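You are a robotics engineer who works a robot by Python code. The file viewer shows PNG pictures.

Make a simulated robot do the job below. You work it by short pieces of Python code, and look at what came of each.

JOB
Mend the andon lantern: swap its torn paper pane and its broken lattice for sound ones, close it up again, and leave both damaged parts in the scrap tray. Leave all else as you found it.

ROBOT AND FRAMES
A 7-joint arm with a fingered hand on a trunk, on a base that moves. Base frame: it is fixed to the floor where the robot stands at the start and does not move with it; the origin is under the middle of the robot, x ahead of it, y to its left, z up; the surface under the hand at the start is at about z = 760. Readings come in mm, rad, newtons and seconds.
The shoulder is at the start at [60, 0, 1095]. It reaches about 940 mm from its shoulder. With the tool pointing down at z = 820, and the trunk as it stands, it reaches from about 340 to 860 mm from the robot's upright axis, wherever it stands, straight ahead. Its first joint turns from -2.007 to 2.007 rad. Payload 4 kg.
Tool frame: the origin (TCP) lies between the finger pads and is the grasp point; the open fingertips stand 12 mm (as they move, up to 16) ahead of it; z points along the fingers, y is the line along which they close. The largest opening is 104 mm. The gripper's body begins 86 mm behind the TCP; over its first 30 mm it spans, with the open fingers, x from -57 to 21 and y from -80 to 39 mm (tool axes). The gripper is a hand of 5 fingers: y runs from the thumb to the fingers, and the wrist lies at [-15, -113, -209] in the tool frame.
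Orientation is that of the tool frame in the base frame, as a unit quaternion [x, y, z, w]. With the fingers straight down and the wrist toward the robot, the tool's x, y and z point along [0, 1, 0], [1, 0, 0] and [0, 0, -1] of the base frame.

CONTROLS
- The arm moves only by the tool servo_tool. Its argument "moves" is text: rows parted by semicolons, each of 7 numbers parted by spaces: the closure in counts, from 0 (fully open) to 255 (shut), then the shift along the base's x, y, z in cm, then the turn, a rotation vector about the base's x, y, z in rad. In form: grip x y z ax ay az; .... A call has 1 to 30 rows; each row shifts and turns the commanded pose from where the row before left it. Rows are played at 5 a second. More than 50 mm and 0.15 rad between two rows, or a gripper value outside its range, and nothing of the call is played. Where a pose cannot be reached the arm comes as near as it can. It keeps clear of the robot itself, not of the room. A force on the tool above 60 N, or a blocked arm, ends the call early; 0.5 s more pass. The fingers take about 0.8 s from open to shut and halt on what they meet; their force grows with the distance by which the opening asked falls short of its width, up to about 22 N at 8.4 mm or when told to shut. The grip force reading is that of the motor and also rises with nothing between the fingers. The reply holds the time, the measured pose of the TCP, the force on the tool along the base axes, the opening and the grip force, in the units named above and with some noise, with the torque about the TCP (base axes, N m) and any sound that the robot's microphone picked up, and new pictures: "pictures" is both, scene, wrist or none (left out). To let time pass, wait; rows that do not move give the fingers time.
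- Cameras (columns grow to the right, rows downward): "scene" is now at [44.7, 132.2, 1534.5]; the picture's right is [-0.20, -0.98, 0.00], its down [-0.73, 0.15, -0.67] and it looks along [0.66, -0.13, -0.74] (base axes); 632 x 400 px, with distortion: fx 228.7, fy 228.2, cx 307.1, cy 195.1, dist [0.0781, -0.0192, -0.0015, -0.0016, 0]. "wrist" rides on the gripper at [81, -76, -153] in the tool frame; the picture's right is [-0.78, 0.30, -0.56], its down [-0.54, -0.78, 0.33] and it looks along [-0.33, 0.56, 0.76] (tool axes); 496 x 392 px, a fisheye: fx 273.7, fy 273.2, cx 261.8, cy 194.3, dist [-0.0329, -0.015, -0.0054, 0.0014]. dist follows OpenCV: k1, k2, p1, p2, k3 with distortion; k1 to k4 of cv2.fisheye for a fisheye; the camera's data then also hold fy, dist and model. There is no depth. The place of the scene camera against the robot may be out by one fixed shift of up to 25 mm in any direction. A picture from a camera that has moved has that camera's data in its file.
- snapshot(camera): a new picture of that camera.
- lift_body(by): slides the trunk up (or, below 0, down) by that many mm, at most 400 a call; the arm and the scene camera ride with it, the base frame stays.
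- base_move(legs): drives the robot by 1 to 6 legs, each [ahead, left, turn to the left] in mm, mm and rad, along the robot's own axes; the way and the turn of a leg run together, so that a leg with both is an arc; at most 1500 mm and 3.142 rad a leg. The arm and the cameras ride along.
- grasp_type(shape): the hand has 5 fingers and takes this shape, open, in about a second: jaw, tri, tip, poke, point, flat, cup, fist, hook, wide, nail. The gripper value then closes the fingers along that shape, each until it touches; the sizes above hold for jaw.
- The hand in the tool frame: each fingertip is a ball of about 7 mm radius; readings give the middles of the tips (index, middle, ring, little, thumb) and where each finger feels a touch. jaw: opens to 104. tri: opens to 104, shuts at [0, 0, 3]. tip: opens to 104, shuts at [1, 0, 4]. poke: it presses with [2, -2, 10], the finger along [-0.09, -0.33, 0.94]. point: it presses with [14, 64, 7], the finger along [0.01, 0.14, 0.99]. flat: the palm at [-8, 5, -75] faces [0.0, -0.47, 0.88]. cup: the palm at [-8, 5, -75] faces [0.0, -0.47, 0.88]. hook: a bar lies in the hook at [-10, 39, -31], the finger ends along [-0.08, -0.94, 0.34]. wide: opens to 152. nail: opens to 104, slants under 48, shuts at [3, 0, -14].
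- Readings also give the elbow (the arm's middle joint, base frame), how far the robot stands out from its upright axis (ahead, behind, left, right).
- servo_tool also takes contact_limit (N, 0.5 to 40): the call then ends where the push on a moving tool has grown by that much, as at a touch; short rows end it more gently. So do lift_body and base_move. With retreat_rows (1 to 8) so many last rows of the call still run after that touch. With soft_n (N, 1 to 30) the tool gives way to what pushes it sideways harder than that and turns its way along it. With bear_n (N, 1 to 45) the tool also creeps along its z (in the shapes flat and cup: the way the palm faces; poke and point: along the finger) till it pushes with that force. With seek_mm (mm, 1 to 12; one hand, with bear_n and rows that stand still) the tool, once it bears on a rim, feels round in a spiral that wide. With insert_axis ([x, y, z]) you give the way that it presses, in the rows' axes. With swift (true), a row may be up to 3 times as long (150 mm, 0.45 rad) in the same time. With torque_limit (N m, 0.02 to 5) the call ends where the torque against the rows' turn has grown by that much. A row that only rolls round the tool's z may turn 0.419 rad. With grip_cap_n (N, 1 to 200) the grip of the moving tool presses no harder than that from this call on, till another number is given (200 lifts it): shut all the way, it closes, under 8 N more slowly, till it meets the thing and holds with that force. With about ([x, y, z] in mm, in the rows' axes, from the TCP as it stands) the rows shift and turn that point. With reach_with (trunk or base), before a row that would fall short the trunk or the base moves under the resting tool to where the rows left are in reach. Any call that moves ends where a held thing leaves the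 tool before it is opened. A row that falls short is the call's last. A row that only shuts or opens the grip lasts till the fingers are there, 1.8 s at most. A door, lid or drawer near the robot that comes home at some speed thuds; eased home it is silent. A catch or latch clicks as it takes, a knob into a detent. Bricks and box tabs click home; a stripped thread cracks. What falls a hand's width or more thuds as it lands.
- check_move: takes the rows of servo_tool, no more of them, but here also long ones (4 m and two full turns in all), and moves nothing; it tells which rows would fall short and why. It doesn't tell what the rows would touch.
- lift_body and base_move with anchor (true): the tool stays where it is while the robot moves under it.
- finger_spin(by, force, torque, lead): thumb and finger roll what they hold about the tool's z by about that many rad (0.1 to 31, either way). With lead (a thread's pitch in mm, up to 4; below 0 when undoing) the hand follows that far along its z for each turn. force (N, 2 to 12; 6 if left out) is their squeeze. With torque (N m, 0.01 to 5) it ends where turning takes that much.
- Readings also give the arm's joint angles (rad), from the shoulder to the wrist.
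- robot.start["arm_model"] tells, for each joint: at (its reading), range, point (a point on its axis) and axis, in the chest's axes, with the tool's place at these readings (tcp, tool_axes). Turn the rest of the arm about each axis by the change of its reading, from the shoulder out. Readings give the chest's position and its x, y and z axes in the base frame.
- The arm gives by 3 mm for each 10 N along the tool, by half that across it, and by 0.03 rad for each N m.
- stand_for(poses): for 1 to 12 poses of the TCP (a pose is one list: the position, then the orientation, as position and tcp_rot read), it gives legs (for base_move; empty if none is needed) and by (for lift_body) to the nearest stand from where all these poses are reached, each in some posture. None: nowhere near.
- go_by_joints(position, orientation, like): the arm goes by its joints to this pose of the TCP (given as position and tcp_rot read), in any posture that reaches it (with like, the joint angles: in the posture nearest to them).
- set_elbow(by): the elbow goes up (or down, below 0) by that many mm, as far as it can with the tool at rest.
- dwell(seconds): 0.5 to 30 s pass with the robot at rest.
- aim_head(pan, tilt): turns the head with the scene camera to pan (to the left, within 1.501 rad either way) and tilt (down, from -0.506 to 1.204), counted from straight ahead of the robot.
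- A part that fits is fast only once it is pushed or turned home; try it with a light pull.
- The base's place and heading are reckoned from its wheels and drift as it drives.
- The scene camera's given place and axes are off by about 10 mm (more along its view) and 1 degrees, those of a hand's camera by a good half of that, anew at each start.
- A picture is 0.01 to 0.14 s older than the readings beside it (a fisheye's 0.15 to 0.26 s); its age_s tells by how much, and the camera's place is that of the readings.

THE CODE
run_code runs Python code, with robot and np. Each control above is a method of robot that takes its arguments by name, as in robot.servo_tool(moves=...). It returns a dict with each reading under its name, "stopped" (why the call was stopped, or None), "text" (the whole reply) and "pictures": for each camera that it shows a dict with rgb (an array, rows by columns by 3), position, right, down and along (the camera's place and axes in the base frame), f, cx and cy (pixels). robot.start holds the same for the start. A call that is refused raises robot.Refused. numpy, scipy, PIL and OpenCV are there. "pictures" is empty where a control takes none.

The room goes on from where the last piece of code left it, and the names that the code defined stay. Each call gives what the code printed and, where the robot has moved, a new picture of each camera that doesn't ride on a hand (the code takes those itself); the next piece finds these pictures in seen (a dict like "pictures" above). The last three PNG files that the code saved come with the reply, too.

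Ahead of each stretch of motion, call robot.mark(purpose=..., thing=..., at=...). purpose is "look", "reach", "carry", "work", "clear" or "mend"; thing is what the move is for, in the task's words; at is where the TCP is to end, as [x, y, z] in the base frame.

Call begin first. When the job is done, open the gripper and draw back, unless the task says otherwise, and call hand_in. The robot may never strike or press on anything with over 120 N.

Request:
begin()

```text
The code runs in /workdir/runs/start0.
time_s: 0.0
position: [465.1, -121.4, 1071.4]
tcp_rot: [0.707, 0.707, -0.001, 0.0]
ft_force: [-0.3, 0.4, -0.2]
wrist_torque: [0.03, 0.04, -0.02]
grip_width: 103.6
finger_force: 0.0
shape: jaw
fingertips: [[5.6, 57.7, 3.2], [-12.0, 59.1, 3.5], [-28.4, 59.4, -0.1], [-43.7, 57.5, -19.5], [0.8, -59.4, 2.1]]
joint angles: [1.813, 0.311, 1.56, 2.025, -0.213, 0.497, -0.197]
elbow: [36.1, -104.3, 1430.4]
trunk travel left (down, up): [-675.0, 315.0]
robot x, y, heading: [-2.2, -3.4, -0.004]
stands out: [540.0, 276.0, 276.0, 276.0]
chest position: [0.4, -0.8, 1095.2]
chest axes: [[1.0, 0.0, -0.0006], [0.0, 1.0, 0.0], [0.0006, 0.0, 1.0]]
head pan, tilt: [-0.197, 0.836]
at 0 s; pictures: scene
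```

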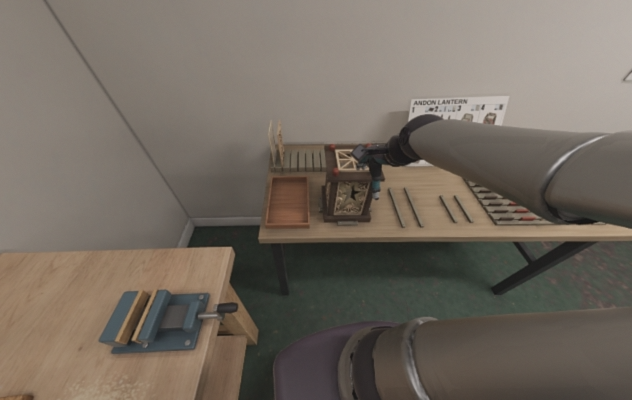

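```python
import json, cv2
from PIL import Image
s=robot.start
for k,v in s.items():
    if k!='pictures': print(k, v)
print({k:{kk:vv for kk,vv in v.items() if kk!='rgb'} for k,v in s['pictures'].items()})
r=robot.snapshot(camera='scene'); sc=r['pictures']['scene']
w=robot.snapshot(camera='wrist'); wr=w['pictures']['wrist']
print({kk:vv for kk,vv in wr.items() if kk!='rgb'})
def up(p,box,z,name):
    im=Image.fromarray(p['rgb']).crop(box); im=im.resize((int(im.width*z),int(im.height*z)),Image.BICUBIC); im.save(name)
up(sc,(250,85,570,245),4,'a.png')
up(wr,(0,0,496,392),2.5,'b.png')
```

```text
stopped None
text time_s: 0.0
position: [465.1, -121.4, 1071.4]
tcp_rot: [0.707, 0.707, -0.001, 0.0]
ft_force: [-0.3, 0.4, -0.2]
wrist_torque: [0.03, 0.04, -0.02]
grip_width: 103.6
finger_force: 0.0
shape: jaw
fingertips: [[5.6, 57.7, 3.2], [-12.0, 59.1, 3.5], [-28.4, 59.4, -0.1], [-43.7, 57.5, -19.5], [0.8, -59.4, 2.1]]
joint angles: [1.813, 0.311, 1.56, 2.025, -0.213, 0.497, -0.197]
elbow: [36.1, -104.3, 1430.4]
trunk travel left (down, up): [-675.0, 315.0]
robot x, y, heading: [-2.2, -3.4, -0.004]
stands out: [540.0, 276.0, 276.0, 276.0]
chest position: [0.4, -0.8, 1095.2]
chest axes: [[1.0, 0.0, -0.0006], [0.0, 1.0, 0.0], [0.0006, 0.0, 1.0]]
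head pan, tilt: [-0.197, 0.836]
time_s 0.0
position [465.1, -121.4, 1071.4]
tcp_rot [0.707, 0.707, -0.001, 0.0]
ft_force [-0.3, 0.4, -0.2]
wrist_torque [0.03, 0.04, -0.02]
grip_width 103.6
finger_force 0.0
shape jaw
fingertips [[5.6, 57.7, 3.2], [-12.0, 59.1, 3.5], [-28.4, 59.4, -0.1], [-43.7, 57.5, -19.5], [0.8, -59.4, 2.1]]
joint angles [1.813, 0.311, 1.56, 2.025, -0.213, 0.497, -0.197]
elbow [36.1, -104.3, 1430.4]
trunk travel left (down, up) [-675.0, 315.0]
robot x, y, heading [-2.2, -3.4, -0.004]
stands out [540.0, 276.0, 276.0, 276.0]
chest position [0.4, -0.8, 1095.2]
chest axes [[1.0, 0.0, -0.0006], [0.0, 1.0, 0.0], [0.0006, 0.0, 1.0]]
head pan, tilt [-0.197, 0.836]
arm_model {'at': [1.8127, 0.31032, 1.56032, 2.02493, -0.2131, 0.49707, -0.19792], 'range': [[-1.95477, 1.95477], [-0.31416, 2.70526], [-2.56563, 2.56563], [0.03491, 2.6529], [-2.86234, 2.86234], [-2.00713, 2.00713], [-3.00197, 3.00197]], 'point': [[59.4, 0.0, -99.8], [59.3, 0.0, 0.2], [51.6, -31.2, 100.1], [33.5, -103.8, 333.4], [134.6, -114.3, 286.4], [349.4, -136.7, 186.4], [391.6, -136.7, 130.5]], 'axis': [[0.0006, 0.0, -1.0], [0.9709, -0.2396, 0.0006], [-0.0737, -0.2964, 0.9522], [0.2381, 0.922, 0.3055], [0.9026, -0.0939, -0.42], [0.1569, 0.9806, 0.1179], [0.6023, -0.0004, -0.7983]], 'slides': [False, False, False, False, False, False, False], 'tcp': [463.0, -121.8, -22.8], 'tool_axes': [[-0.0002, 1.0, -0.0006], [1.0, 0.0002, 0.0006], [0.0006, -0.0006, -1.0]]}
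{'scene': {'position': array([  44.7,  132.2, 1534.5]), 'right': array([-1.961e-01, -9.806e-01,  2.000e-04]), 'down': array([-0.7277,  0.1454, -0.6703]), 'along': array([ 0.6572, -0.1315, -0.7421]), 'f': 228.7, 'cx': 307.1, 'cy': 195.1, 'fy': 228.2, 'dist': array([ 0.0781, -0.0192, -0.0015, -0.0016,  0.    ]), 'model': 'radial', 'age_s': 0.088}, 'wrist': {'position': array([ 388.2,  -40.5, 1224.6]), 'right': array([ 0.2964, -0.7755,  0.5576]), 'down': array([-0.7763, -0.5357, -0.3323]), 'along': array([ 0.5564, -0.3343, -0.7607]), 'f': 273.7, 'cx': 261.8, 'cy': 194.3, 'fy': 273.2, 'dist': array([-0.0329, -0.015 , -0.0054,  0.0014]), 'model': 'fisheye', 'age_s': 0.194}}
{'position': array([ 388.2,  -40.5, 1224.6]), 'right': array([ 0.2964, -0.7755,  0.5576]), 'down': array([-0.7763, -0.5357, -0.3323]), 'along': array([ 0.5564, -0.3343, -0.7607]), 'f': 273.7, 'cx': 261.8, 'cy': 194.3, 'fy': 273.2, 'dist': array([-0.0329, -0.015 , -0.0054,  0.0014]), 'model': 'fisheye', 'age_s': 0.194}
at 0 s; pictures: a.png, b.png
```

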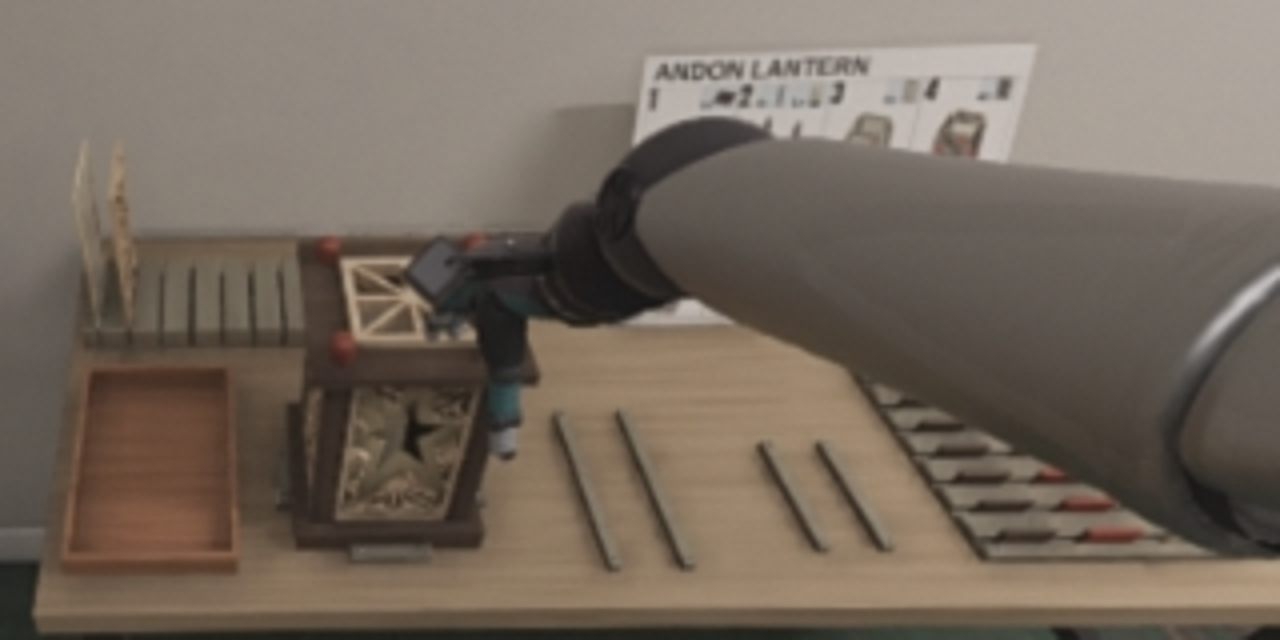

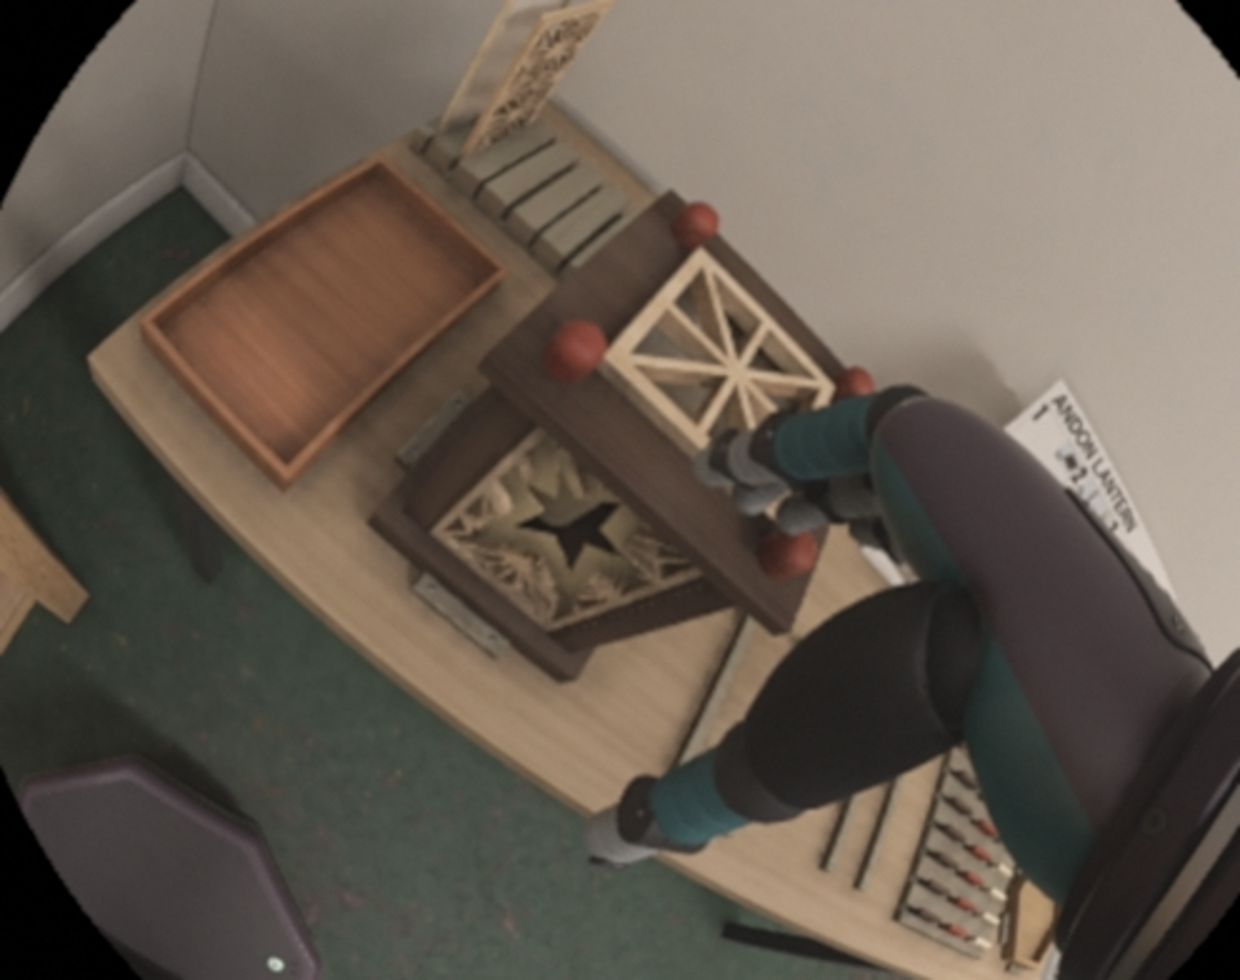

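```python
from scipy.spatial.transform import Rotation as Rot
def Kof(p): return np.array([[p['f'],0,p['cx']],[0,p['fy'],p['cy']],[0,0,1.]])
def Rof(p): return np.array([p['right'],p['down'],p['along']])
def ray(p,uv):
    uv=np.array(uv,float).reshape(-1,1,2)
    if p['model']=='fisheye': n=cv2.fisheye.undistortPoints(uv,Kof(p),np.array(p['dist'],float))
    else: n=cv2.undistortPointsIter(uv,Kof(p),np.array(p['dist'],float),None,None,(3,100,1e-9))
    n=n.reshape(-1,2); d=np.c_[n,np.ones(len(n))]@Rof(p); d/=np.linalg.norm(d,axis=1)[:,None]
    return d
def proj(p,X):
    X=np.array(X,float).reshape(-1,3); c=(X-p['position'])@Rof(p).T
    if p['model']=='fisheye':
        r=np.hypot(c[:,0],c[:,1]); th=np.arctan2(r,c[:,2]); k=p['dist']
        td=th*(1+k[0]*th**2+k[1]*th**4+k[2]*th**6+k[3]*th**8)
        return np.c_[p['f']*td*c[:,0]/r+p['cx'],p['fy']*td*c[:,1]/r+p['cy']]
    return cv2.projectPoints(c,np.zeros(3),np.zeros(3),Kof(p),np.array(p['dist'],float))[0].reshape(-1,2)
def onz(p,uv,z):
    d=ray(p,uv); t=(z-p['position'][2])/d[:,2]; return p['position']+d*t[:,None]
def tri(obs):
    A=np.zeros((3,3));b=np.zeros(3)
    for p,uv in obs:
        d=ray(p,uv)[0];M=np.eye(3)-np.outer(d,d);A+=M;b+=M@p['position']
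    X=np.linalg.solve(A,b)
    return X.round(1),[np.round(proj(p,X)[0]-uv,1) for p,uv in obs]
def avg(cam,n=6):
    ps=[robot.snapshot(camera=cam)['pictures'][cam] for i in range(n)]
    p=dict(ps[-1]); p['rgb']=np.mean([q['rgb'].astype(float) for q in ps],0).round().astype(np.uint8)
    p['position']=np.mean([q['position'] for q in ps],0)
    return p
def crop(p,box,z,name,grid=10,gain=1.0,pts=None):
    x0,y0,x1,y1=box
    M=np.array([[z,0,(-x0)*z],[0,z,(-y0)*z]],float)
    im=cv2.warpAffine(p['rgb'],M,(int((x1-x0)*z),int((y1-y0)*z)),flags=cv2.INTER_CUBIC)
    im=(255*np.clip(im/255.*gain,0,1)**0.85).astype(np.uint8)
    if grid:
        for x in range((x0//grid+1)*grid,x1,grid):
            cv2.line(im,(int((x-x0)*z),0),(int((x-x0)*z),8),(255,255,0),1);cv2.putText(im,str(x),(int((x-x0)*z)-12,20),0,0.4,(255,255,0),1)
        for y in range((y0//grid+1)*grid,y1,grid):
            cv2.line(im,(0,int((y-y0)*z)),(8,int((y-y0)*z)),(255,255,0),1);cv2.putText(im,str(y),(10,int((y-y0)*z)+4),0,0.4,(255,255,0),1)
    if pts is not None:
        for u,v in proj(p,pts):
            if np.isfinite(u) and abs(u)<5000 and abs(v)<5000: cv2.circle(im,(int((u-x0)*z),int((v-y0)*z)),3,(0,255,255),1)
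    Image.fromarray(im).save(name)
S0=avg('scene',8);W0=avg('wrist',8)
crop(S0,(255,110,405,245),8,'a.png',gain=1.3)
crop(W0,(130,0,370,290),4,'b.png',gain=1.3,grid=20)
crop(S0,(395,85,632,245),5,'c.png',gain=1.2,grid=20)
```

```text
at 0 s; pictures: a.png, b.png, c.png
```

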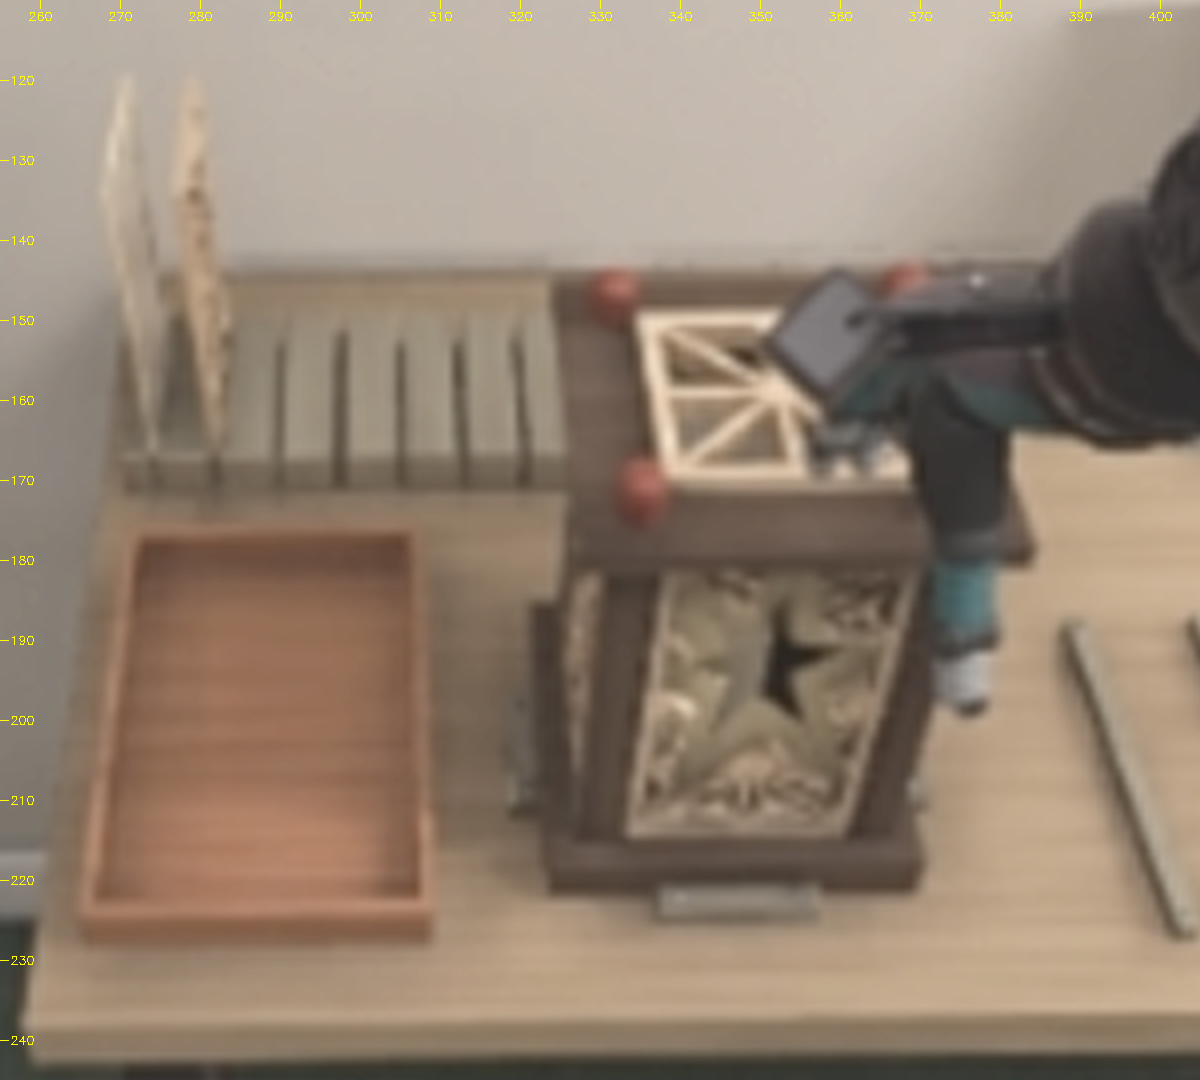

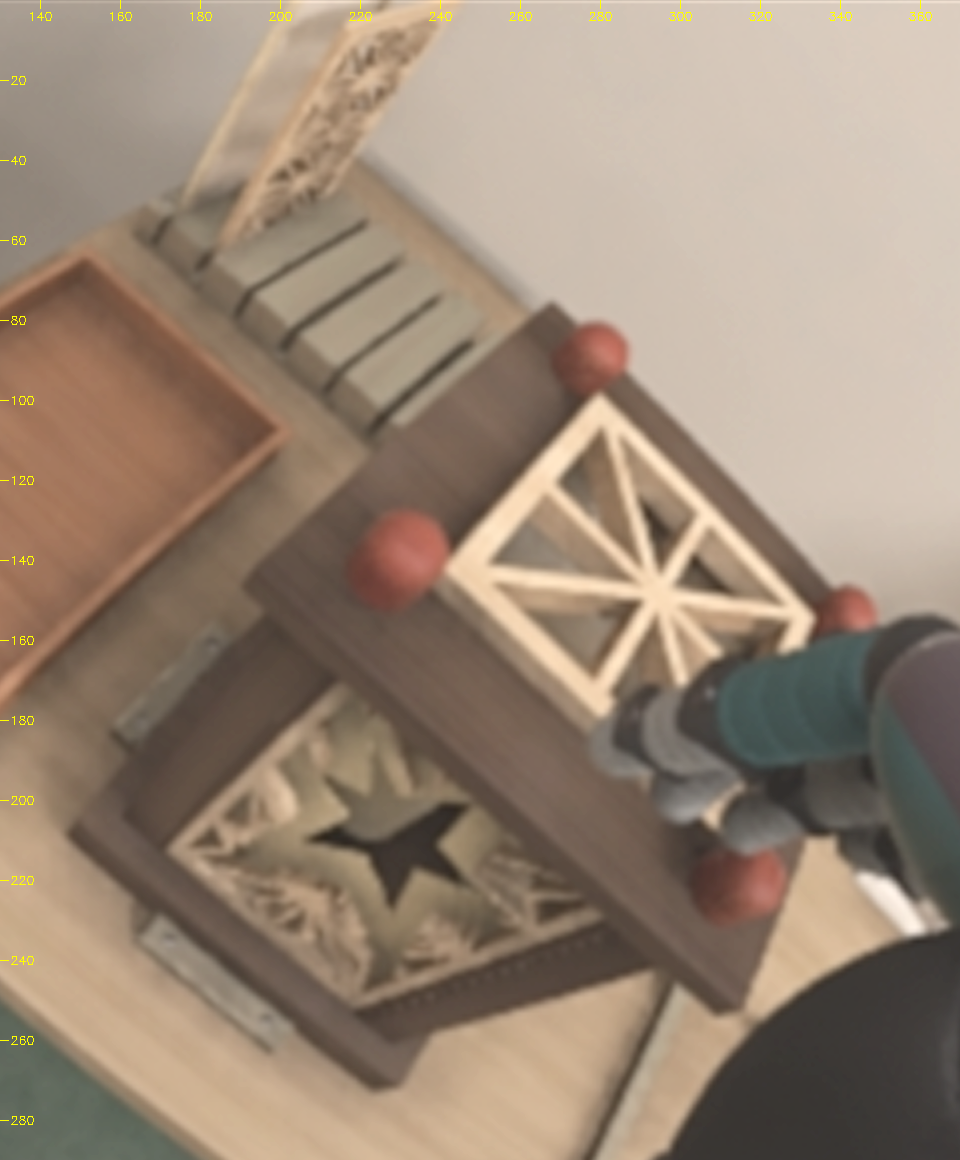

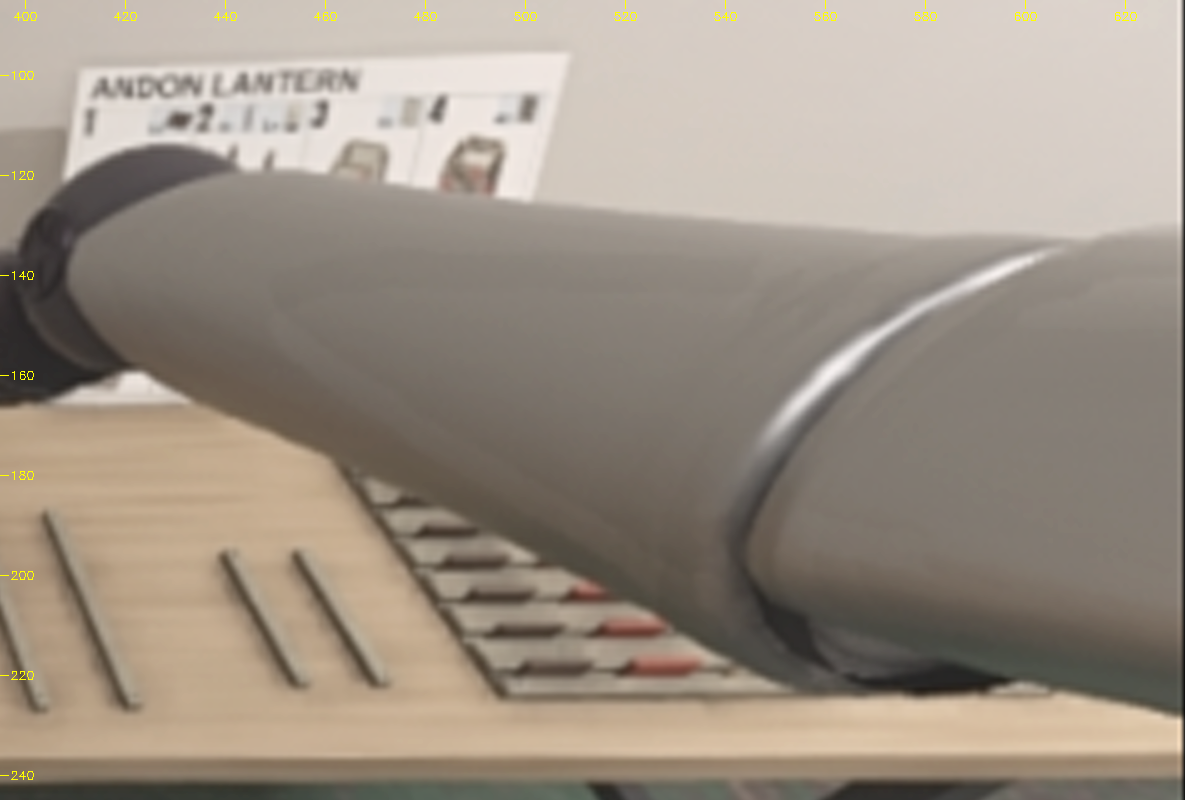

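```python
def A(px,box,z): return (box[0]+px[0]/z, box[1]+px[1]/z)
sa=lambda x,y:A((x,y),(255,110),8); wb=lambda x,y:A((x,y),(130,0),4)
pairs={'knobFL':(sa(643,492),wb(398,560)),'knobBL':(sa(614,293),wb(591,358)),'knobBR':(sa(908,285),wb(846,614)),
'latFL':(sa(664,478),wb(447,567)),'latBL':(sa(636,313),wb(600,393)),'latC':(sa(778,390),wb(657,594)),
'topFL':(sa(567,553),wb(243,580)),'topBL':(sa(551,275),wb(553,301)),'topFR':(sa(1035,550),wb(743,1008)),
'baseFLbot':(sa(550,893),wb(72,838)),'baseFRbot':(sa(918,890),wb(392,1092)),
'paneBL':(sa(628,836),wb(168,850)),'paneBR':(sa(848,834),wb(358,1007)),
'trayBR':(sa(412,533),wb(290,432)),'trayBL':(sa(133,535),wb(85,254)),
'slot1':(sa(152,457),wb(180,210)),'slot2':(sa(216,457),wb(220,251)),'slot3':(sa(279,457),wb(247,296))}
for k,(a,b) in pairs.items(): print(k,tri([(S0,a),(W0,b)]))
print('rails',onz(S0,[sa(1072,625),sa(1185,932),(404,187.5),(421.5,226),(440.5,195),(455.5,222),(455,195),(471,222)],760).round())
print('card',onz(S0,[(405,166),(433,166)],760).round())
print('table',onz(S0,[sa(22,1025),sa(1190,1015),(620,236),sa(125,275),sa(1000,262)],760).round())
print('pegs',onz(S0,[(496,224),(463,178),(605,224),(506,218),(527,218)],765).round())
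```

```text
knobFL (array([ 575.7,  -73.1, 1022.5]), [array([1.2, 1.5]), array([ 0.7, -6.1])])
knobBL (array([ 779.5, -114.9,  970.3]), [array([-0.6,  1.2]), array([ 2.9, -1.1])])
knobBR (array([ 752.9, -266.8,  972.9]), [array([0.8, 0.9]), array([ 0.2, -2.8])])
latFL (array([ 589.8,  -86.9, 1015.7]), [array([1.1, 1.4]), array([ 0.6, -5.6])])
latBL (array([ 781.1, -128.8,  956.2]), [array([-0.4,  0.9]), array([ 2.1, -0.8])])
latC (array([ 317.3,   -2.2, 1292.7]), [array([2.6, 2.3]), array([-2644.4,  2477.1])])
topFL (array([ 557.7,  -40.8, 1007.5]), [array([2.2, 2.2]), array([ -0.2, -10.4])])
topBL (array([806.9, -89.1, 964.7]), [array([-0.5,  1.4]), array([ 3.1, -1.4])])
topFR (array([ 512. , -209.2, 1027.8]), [array([-0.4,  0.5]), array([ 1.7, -0.3])])
baseFLbot (array([556.6, -44.5, 776.7]), [array([1.4, 0.6]), array([-1.4, -3.4])])
baseFRbot (array([ 524.7, -224.3,  780.7]), [array([ 1. , -0.2]), array([-2. , -1.1])])
paneBL (array([560.9, -81.8, 810.7]), [array([1.1, 0.4]), array([-1.2, -2.4])])
paneBR (array([ 540.4, -184.4,  815.2]), [array([ 0.4, -0. ]), array([-0.7, -0.5])])
trayBR (array([837.8, -25.7, 765.3]), [array([0.4, 1.1]), array([ 1. , -2.3])])
trayBL (array([848.4, 140.7, 782.3]), [array([0.4, 1.5]), array([ 1.5, -2.6])])
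slot1 (array([931.7, 123.3, 774.5]), [array([0. , 0.6]), array([ 0.7, -0.9])])
slot2 (array([927.2,  83.8, 770. ]), [array([0.1, 0.8]), array([ 1. , -1.3])])
slot3 (array([894. ,  46.7, 786.4]), [array([0.3, 1.7]), array([ 2. , -2.9])])
rails [[ 699. -387.  760.]
 [ 488. -350.  760.]
 [ 689. -456.  760.]
 [ 476. -422.  760.]
 [ 614. -590.  760.]
 [ 469. -563.  760.]
 [ 601. -651.  760.]
 [ 458. -621.  760.]]
card [[ 828. -532.  760.]
 [ 800. -666.  760.]]
table [[  547.   227.   760.]
 [  443.  -329.   760.]
 [  301. -1100.   760.]
 [ 1151.   121.   760.]
 [ 1043.  -490.   760.]]
pegs [[  429.  -702.   765.]
 [  688.  -747.   765.]
 [  354. -1093.   765.]
 [  448.  -761.   765.]
 [  433.  -838.   765.]]
at 0 s; pictures: none, as the robot has not moved
```

```python
R0=Rot.from_quat(robot.start['tcp_rot']); P0=np.array(robot.start['position'])
Rct=Rof(W0)@R0.as_matrix()   # rows: cam axes in tool frame
pct=R0.inv().apply(W0['position']-P0); print(Rct.round(3),pct)
def wcam(P,R):
    p=dict(W0); M=Rct@R.as_matrix().T
    p['right'],p['down'],p['along']=M; p['position']=np.array(P)+R.apply(pct); return p
RD=Rot.from_matrix(np.array([[0,1,0],[1,0,0],[0,0,-1.]]).T)
def yawR(y): return Rot.from_rotvec([0,0,y])*RD
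th=-0.185; U=np.array([np.cos(th),np.sin(th),0]); V=np.array([-np.sin(th),np.cos(th),0]); Z=np.array([0,0,1.])
def onplane(p,uv,X0,n):
    d=ray(p,uv); t=((np.array(X0)-p['position'])@n)/(d@n); return p['position']+d*t[:,None]
for tilt in (0.15,0.3,0.45):
    n=U*np.cos(tilt)-Z*np.sin(tilt)
    print(onplane(S0,[(411,99),(509,95.5),(405,166)],[828,-532,760],n).round())
for uv in [(424,152)]:
    print(onplane(W0,[uv],[828,-532,760],U*np.cos(.3)-Z*np.sin(.3)))
```

```text
[[-0.776  0.296 -0.557]
 [-0.535 -0.776  0.334]
 [-0.333  0.557  0.76 ]] [  80.68330598  -77.11669402 -153.20535121]
[[ 888. -475. 1081.]
 [ 817. -856. 1082.]
 [ 828. -532.  760.]]
[[ 928. -504. 1060.]
 [ 853. -903. 1061.]
 [ 828. -532.  760.]]
[[ 965. -531. 1039.]
 [ 888. -947. 1040.]
 [ 828. -532.  760.]]
[[ 922.02475193 -498.89924162 1039.08648752]]
at 0 s; pictures: none, as the robot has not moved
```

```python
from scipy.optimize import minimize
from scipy.ndimage import distance_transform_edt, map_coordinates
mask=np.zeros((392,496),np.uint8)
cv2.fillPoly(mask,[np.array([(276,182),(292,168),(345,155),(368,152),(420,195),(496,262),(496,392),(420,392),(422,365),(385,300),(320,327),(240,348),(232,330),(288,295),(310,255),(360,230),(310,215),(290,205)])],1)
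yy,xx=np.mgrid[:392,:496]
bad=(mask>0)|(np.hypot(xx-262,yy-194)>268); bad[0,:]=bad[-1,:]=True; bad[:,0]=bad[:,-1]=True
sd=distance_transform_edt(~bad)-distance_transform_edt(bad)
def free(uv):
    c=np.clip(uv,[0,0],[495,391]); return map_coordinates(sd,[c[:,1],c[:,0]],order=1)-np.linalg.norm(uv-c,axis=1)
C=np.array([[928,-504,1060],[853,-903,1061],[753,-931,760],[828,-532,760.]])
G=np.array([(C[0]*(1-a)+C[1]*a)*(1-b)+(C[3]*(1-a)+C[2]*a)*b for a in np.linspace(0,1,6) for b in np.linspace(0,1,5)])
def cost(x):
    P=x[:3]*100;R=Rot.from_rotvec(x[3:])*R0;p=wcam(P,R);uv=proj(p,G)
    c=proj(p,C); ar=cv2.contourArea(c.astype(np.float32))
    sh=np.linalg.norm(P+R.apply([-15,-113,-209])-[60,0,1095])
    return np.sum(np.minimum(free(uv)-8,0)**2)*0.01-np.sqrt(ar)/40+0.8*np.sum(x[3:]**2)+max(0,sh-660)**2*0.001+max(0,930-P[2])**2*.01
best=[]
for i in range(12):
    rs=np.random.RandomState(i);x0=np.r_[5,-6.5,10,0,0,-0.7]+rs.randn(6)*[.5,.5,.5,.4,.4,.4]
    o=minimize(cost,x0,method='Powell');best.append((o.fun,o.x))
best.sort(key=lambda t:t[0])
for f,x in best[:5]:
    p=wcam(x[:3]*100,Rot.from_rotvec(x[3:])*R0);print(round(f,2),(x[:3]*100).round(),x[3:].round(2),proj(p,C).round().tolist(),p['position'].round())
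```

```text
-4.78 [ 701. -615. 1011.] [-0.68 -0.61 -0.24] [[216.0, 12.0], [296.0, 241.0], [172.0, 344.0], [8.0, 189.0]] [ 602. -454. 1016.]
-4.76 [ 700. -614. 1012.] [-0.62 -0.66 -0.25] [[202.0, 19.0], [299.0, 241.0], [183.0, 351.0], [10.0, 207.0]] [ 598. -455. 1021.]
-4.73 [ 707. -613. 1016.] [-0.83 -0.56 -0.11] [[248.0, 20.0], [281.0, 262.0], [140.0, 342.0], [8.0, 151.0]] [ 601. -456. 1005.]
-4.67 [ 651. -642.  966.] [-0.12 -0.7  -0.71] [[80.0, 7.0], [301.0, 118.0], [259.0, 277.0], [40.0, 265.0]] [ 577. -488. 1046.]
-4.67 [ 649. -652.  988.] [-0.28 -0.75 -0.55] [[105.0, 8.0], [293.0, 159.0], [230.0, 311.0], [17.0, 248.0]] [ 561. -492. 1037.]
at 0 s; pictures: none, as the robot has not moved
```

```python
from scipy.spatial.transform import Slerp
from scipy.interpolate import PchipInterpolator
class St: pass
st=St(); st.P=P0.copy(); st.R=R0; st.g=0; st.last=robot.start
def pose(r): return np.array(r['position'],float),Rot.from_quat(r['tcp_rot'])
def mkrows(wps,step=40,astep=0.12,ease=True,hold=0,start=None):
    # wps: list of (P,R,grip); smooth path through them from the commanded pose
    P_,R_,g_=start if start else (st.P,st.R,st.g)
    Ps=[P_];Rs=[R_];gs=[g_]
    for P,R,g in wps:
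        Ps.append(np.array(P,float) if P is not None else Ps[-1]);Rs.append(R if R is not None else Rs[-1]);gs.append(g if g is not None else gs[-1])
    L=[max(np.linalg.norm(Ps[i+1]-Ps[i])/step,(Rs[i+1]*Rs[i].inv()).magnitude()/astep,1e-3) for i in range(len(wps))]
    s=np.r_[0,np.cumsum(L)]; T=s[-1]
    fp=PchipInterpolator(s,np.array(Ps)); fr=Slerp(s,Rot.concatenate(Rs))
    n=max(1,int(np.ceil(T-1e-6)))+(1 if ease and T>1.5 else 0)
    while True:
        w=np.ones(n)
        if ease and n>=3: w[0]=w[-1]=0.5
        ss=np.minimum(np.cumsum(w)/w.sum()*T,T)
        rows=[];p,r=P_,R_;ok=True
        for t in ss:
            q=fp(t);rr=fr(t);d=q-p;a=(rr*r.inv()).as_rotvec()
            if np.linalg.norm(d)>49 or np.linalg.norm(a)>0.147: ok=False
            rows.append([int(round(np.interp(t,s,gs))),*(d/10),*a]);p,r=q,rr
        if ok:break
        n+=1
    rows+=[[gs[-1],0,0,0,0,0,0]]*hold
    return rows,(Ps[-1],Rs[-1],gs[-1])
def txt(rows): return '; '.join('%d %.3f %.3f %.3f %.5f %.5f %.5f'%tuple(r) for r in rows)
def brief(r):
    t=r['text'].split('\n'); skip=('shape','trunk travel','stands out','chest','head pan','robot x')
    print(' | '.join(l for l in t if not l.startswith(skip)))
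def go(wps,step=40,astep=0.12,ease=True,hold=0,quiet=False,**kw):
    rows,end=mkrows(wps,step,astep,ease,hold)
    for i in range(0,len(rows),30):
        r=robot.servo_tool(moves=txt(rows[i:i+30]),**kw); st.last=r
        if r['stopped']: break
    st.g=end[2]
    if r['stopped'] or 'bear_n' in kw or 'soft_n' in kw: st.P,st.R=pose(r)
    else: st.P,st.R=end[0].copy(),end[1]
    if not quiet: brief(r)
    P,R=pose(r); print('   err',(P-end[0]).round(1),(R*end[1].inv()).as_rotvec().round(3),'stopped:',r['stopped'],'rows',len(rows))
    return r
def chk(wps,**kw):
    rows,end=mkrows(wps,**kw); print(len(rows),robot.check_move(moves=txt(rows[:30]))['text'])
RL=Rot.from_rotvec([-0.16,-0.70,-0.68])*R0
wps=[([490,-330,1075],Rot.from_rotvec([-0.05,-0.2,-0.25])*R0,0),([645,-640,980],RL,0)]
chk(wps)
```

```text
16 every row is in reach
fingertips at the last pose, as now bent (base frame): [[682.0, -667.0, 1016.0], [672.0, -681.0, 1014.0], [659.0, -693.0, 1016.0], [638.0, -697.0, 1028.0], [612.0, -610.0, 941.0]]
at 0 s; pictures: scene
```

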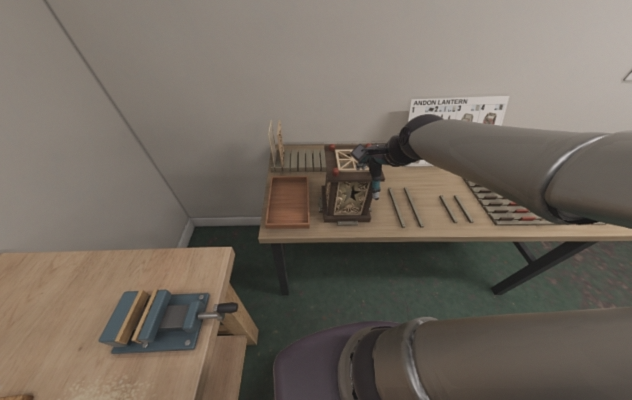

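```python
robot.mark(purpose='look',thing='instruction card of the andon lantern',at=[645,-640,980])
wps=[([480,-330,1090],Rot.from_rotvec([-0.05,-0.2,-0.25])*R0,0),([645,-640,980],RL,0)]
r=go(wps)
S1=avg('scene',8);W1=avg('wrist',10)
crop(W1,(0,0,330,300),4,'a.png',grid=0)
crop(S1,(255,110,405,245),8,'b.png',gain=1.3)
crop(W1,(0,0,496,392),2.5,'c.png',grid=20)
```

```text
time_s: 4.5 | position: [645.6, -640.9, 978.6] | tcp_rot: [0.854, 0.391, 0.183, 0.292] | ft_force: [0.8, -0.2, 0.4] | wrist_torque: [-0.01, 0.05, -0.02] | grip_width: 103.6 | finger_force: 0.0 | fingertips: [[5.6, 57.7, 3.2], [-12.0, 59.1, 3.5], [-28.4, 59.4, -0.1], [-43.7, 57.5, -19.5], [0.8, -59.4, 2.1]] | joint angles: [1.189, 1.368, 0.853, 0.737, -0.452, -0.07, -0.333] | elbow: [188.7, -318.1, 1167.5] | joints allow a turn about the tool's z of: [0.0, 0.0]
   err [ 0.6 -0.9 -1.4] [ 0.    -0.002 -0.001] stopped: None rows 16
at 4 s; pictures: scene, a.png, b.png, c.png
```

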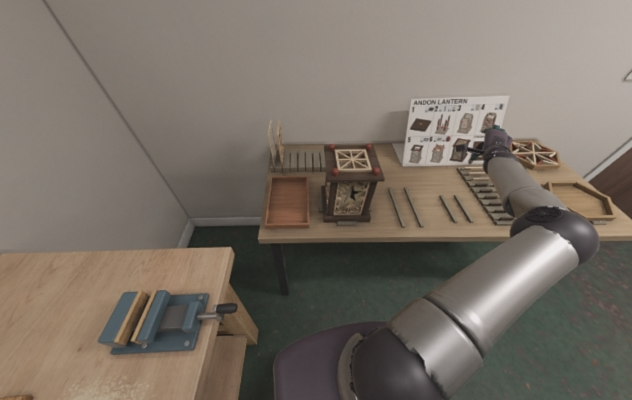

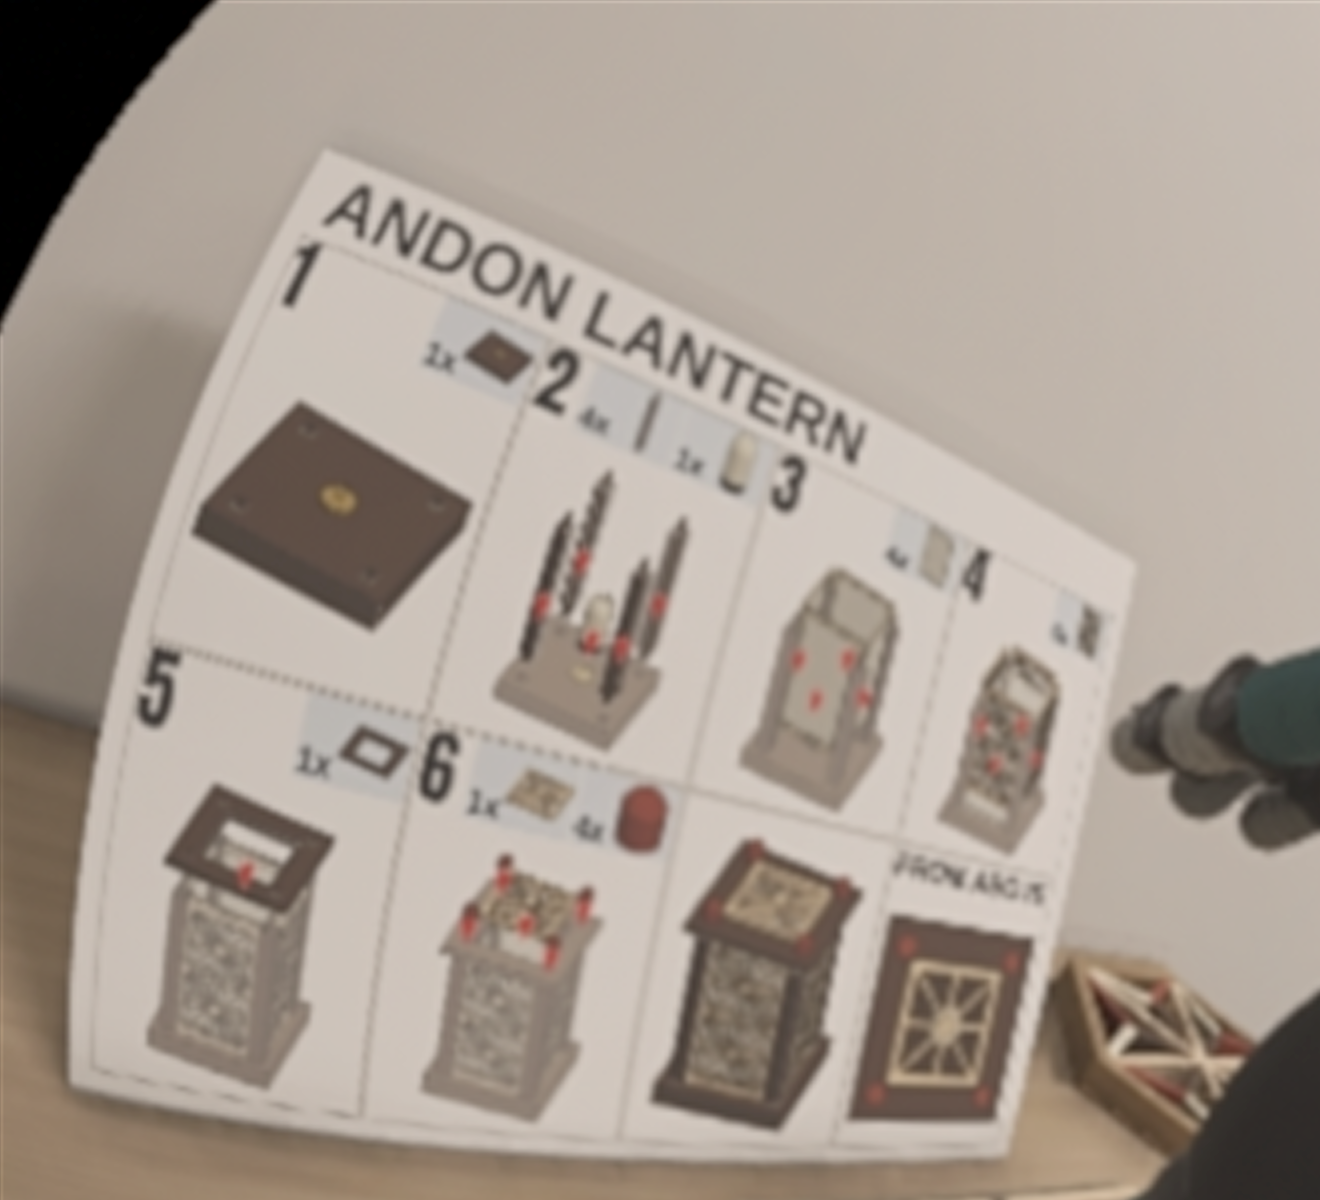

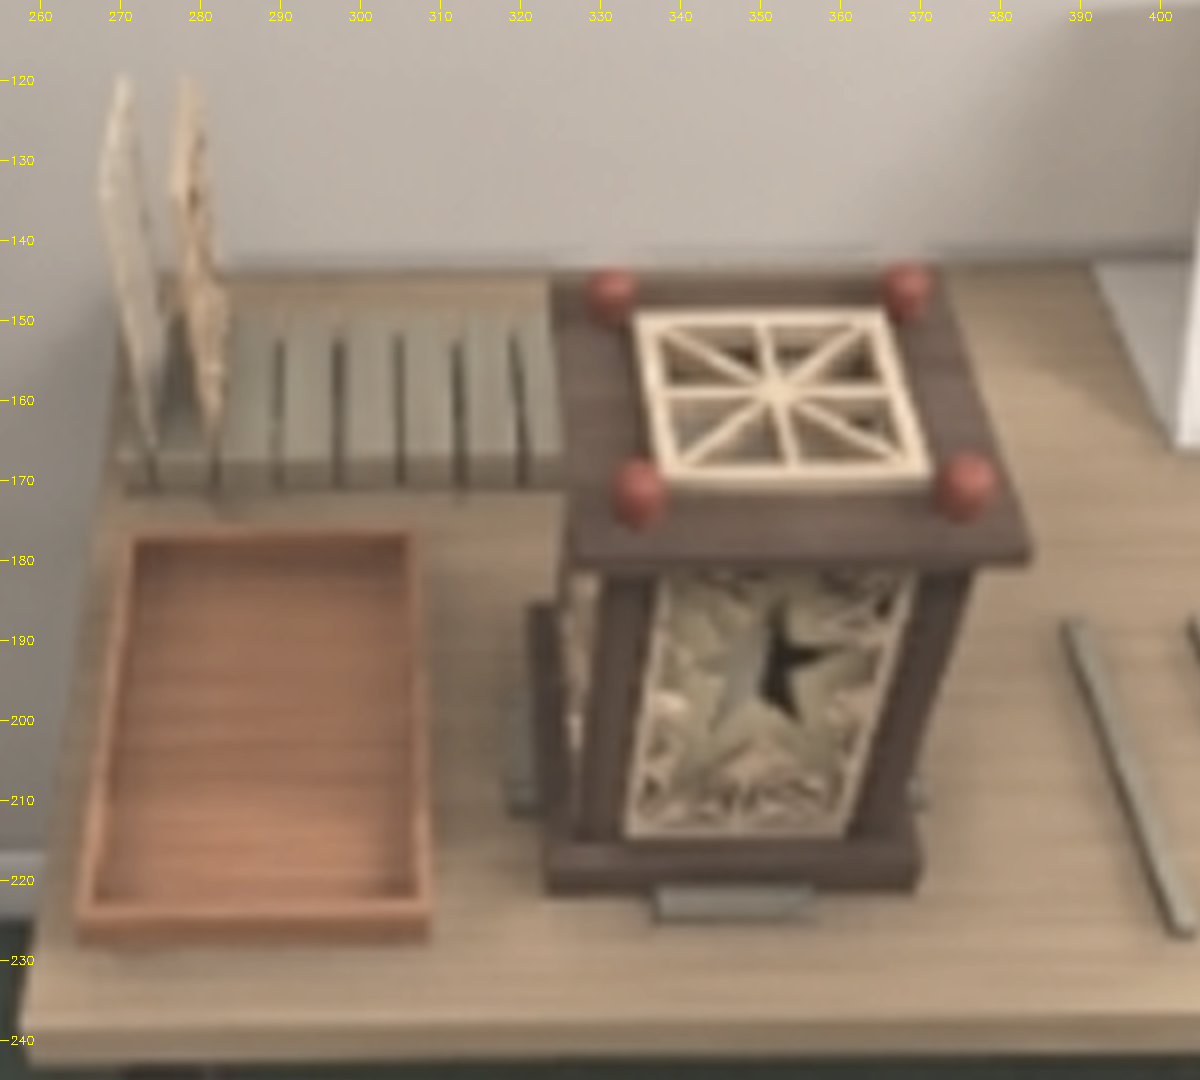

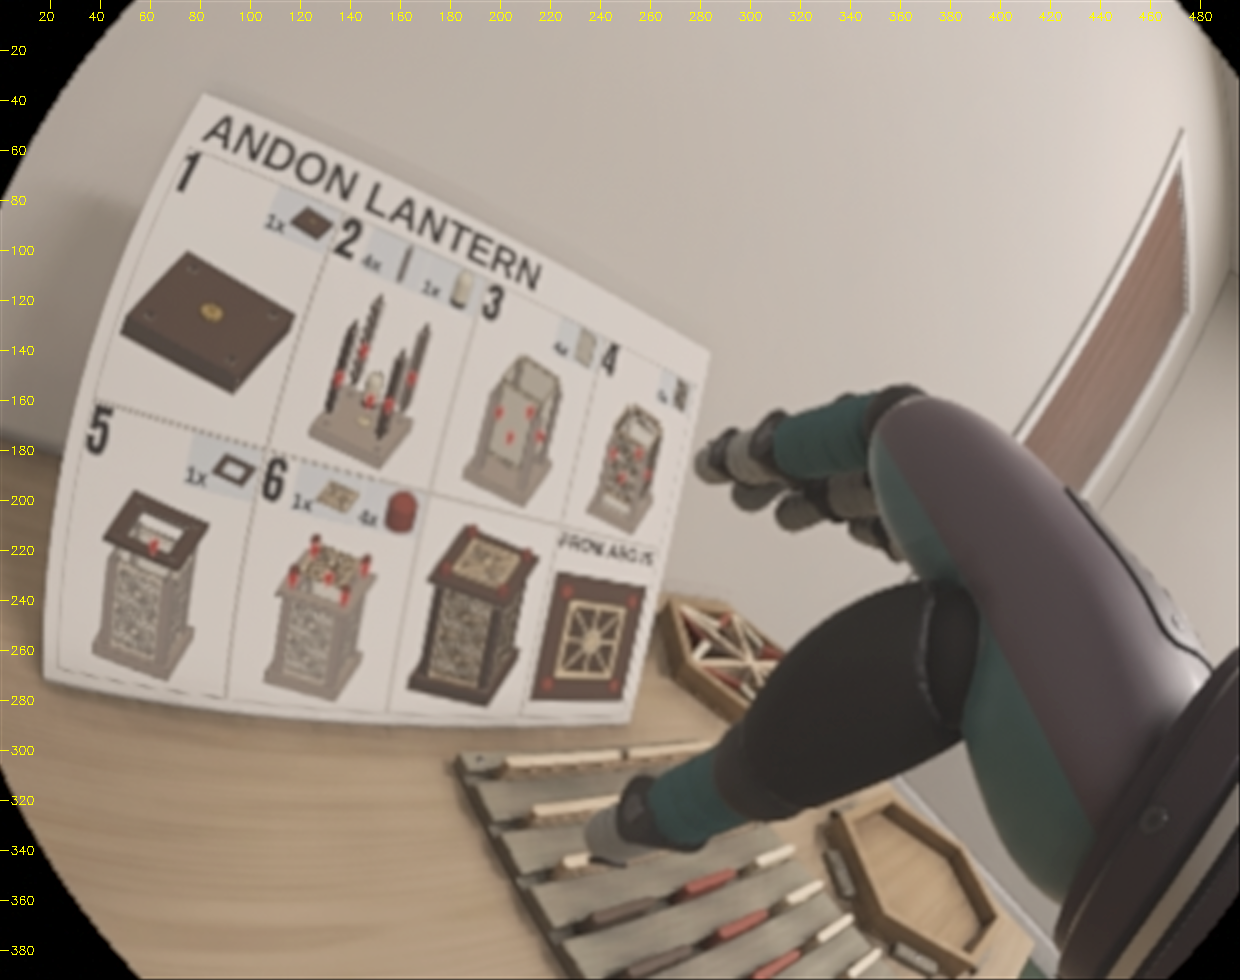

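```python
print(S1['position'],S1['along'])
def uvz(X): X=np.atleast_2d(X); return np.c_[X@U,X@V,X[:,2]].round(1)
print('card stereo',tri([(S1,(411,99)),(W1,(81.5,37.5))]),tri([(S1,(509,95.5)),(W1,(284,140.5))]),tri([(S1,(402.3,166)),(W1,(17.5,271))]))
print('rack bottom',onz(S1,[sa(152,492),sa(216,492),sa(279,492),sa(522,490)],760).round())
b=onz(S1,[sa(152,492)],760)[0]
print('pane1 front',onplane(S1,[sa(152,457),sa(103,192)],b,U).round())
print('tray',onz(S1,[sa(78,945),sa(432,942)],760).round(), onz(S1,[sa(78,907),sa(432,907),sa(412,533),sa(133,535)],785).round())
bb=onz(S1,[sa(547,895),sa(917,892)],760);print('base',bb.round(),np.linalg.norm(bb[0]-bb[1]))
print('base top',onplane(S1,[sa(543,858),sa(923,856)],bb[0],U).round())
for z in (980,990,1000,1010,1020):
    t=onz(S1,[sa(567,553),sa(1033,548),sa(942,270),sa(550,275)],z);print(z,t.round().tolist(),t.mean(0).round(),np.linalg.norm(t-np.roll(t,1,0),axis=1).round())
print('base centre',(bb.mean(0)+U*np.linalg.norm(bb[0]-bb[1])/2).round())
print('legs',onz(S1,[(285,294),(495,293)],0).round(),'bench',onz(S1,[(233,247),(200,400),(236,308)],760).round(),onz(S1,[(233,247),(200,400),(236,308)],850).round(),onz(S1,[(254,343)],0).round())
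crop(S1,(180,220,420,400),4,'a.png',gain=1.5,grid=20)
crop(S1,(370,130,500,245),8,'b.png',gain=1.1,grid=10)
```

```text
[  45.7  129.9 1534.7] [ 0.6567 -0.1304 -0.7428]
card stereo (array([ 970.1, -531.6, 1030.3]), [array([-1.3,  1.3]), array([ 4.2, -2.6])]) (array([ 912.4, -979.1, 1024.5]), [array([-0.,  0.]), array([0. , 0.1])]) (array([ 798.8, -498.1,  782.5]), [array([0.5, 1.2]), array([-1.2, -5.3])])
rack bottom [[ 920.  125.  760.]
 [ 912.   86.  760.]
 [ 904.   47.  760.]
 [ 876. -103.  760.]]
pane1 front [[919. 122. 789.]
 [920. 127. 975.]]
tray [[588. 196. 760.]
 [555.  21. 760.]] [[593. 192. 785.]
 [559.  21. 785.]
 [825. -22. 785.]
 [856. 140. 785.]]
base [[ 571.  -43.  760.]
 [ 536. -229.  760.]] 189.86875245702427
base top [[ 572.  -39.  792.]
 [ 537. -226.  791.]]
980 [[597.0, -46.0, 980.0], [559.0, -244.0, 980.0], [758.0, -283.0, 980.0], [795.0, -88.0, 980.0]] [ 677. -165.  980.] [203. 201. 203. 198.]
990 [[587.0, -43.0, 990.0], [550.0, -237.0, 990.0], [745.0, -275.0, 990.0], [782.0, -84.0, 990.0]] [ 666. -160.  990.] [199. 198. 199. 194.]
1000 [[577.0, -40.0, 1000.0], [541.0, -231.0, 1000.0], [733.0, -268.0, 1000.0], [768.0, -80.0, 1000.0]] [ 655. -155. 1000.] [195. 194. 195. 191.]
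1010 [[567.0, -37.0, 1010.0], [532.0, -224.0, 1010.0], [720.0, -261.0, 1010.0], [755.0, -76.0, 1010.0]] [ 643. -149. 1010.] [192. 191. 192. 187.]
1020 [[557.0, -34.0, 1020.0], [522.0, -217.0, 1020.0], [707.0, -253.0, 1020.0], [741.0, -73.0, 1020.0]] [ 632. -144. 1020.] [188. 187. 188. 184.]
base centre [ 647. -153.  760.]
legs [[  588.   168.     0.]
 [  351. -1138.     0.]] bench [[528. 318. 760.]
 [118. 383. 760.]
 [310. 303. 760.]] [[472. 296. 850.]
 [110. 353. 850.]
 [279. 283. 850.]] [[365. 370.   0.]]
at 4 s; pictures: a.png, b.png
```

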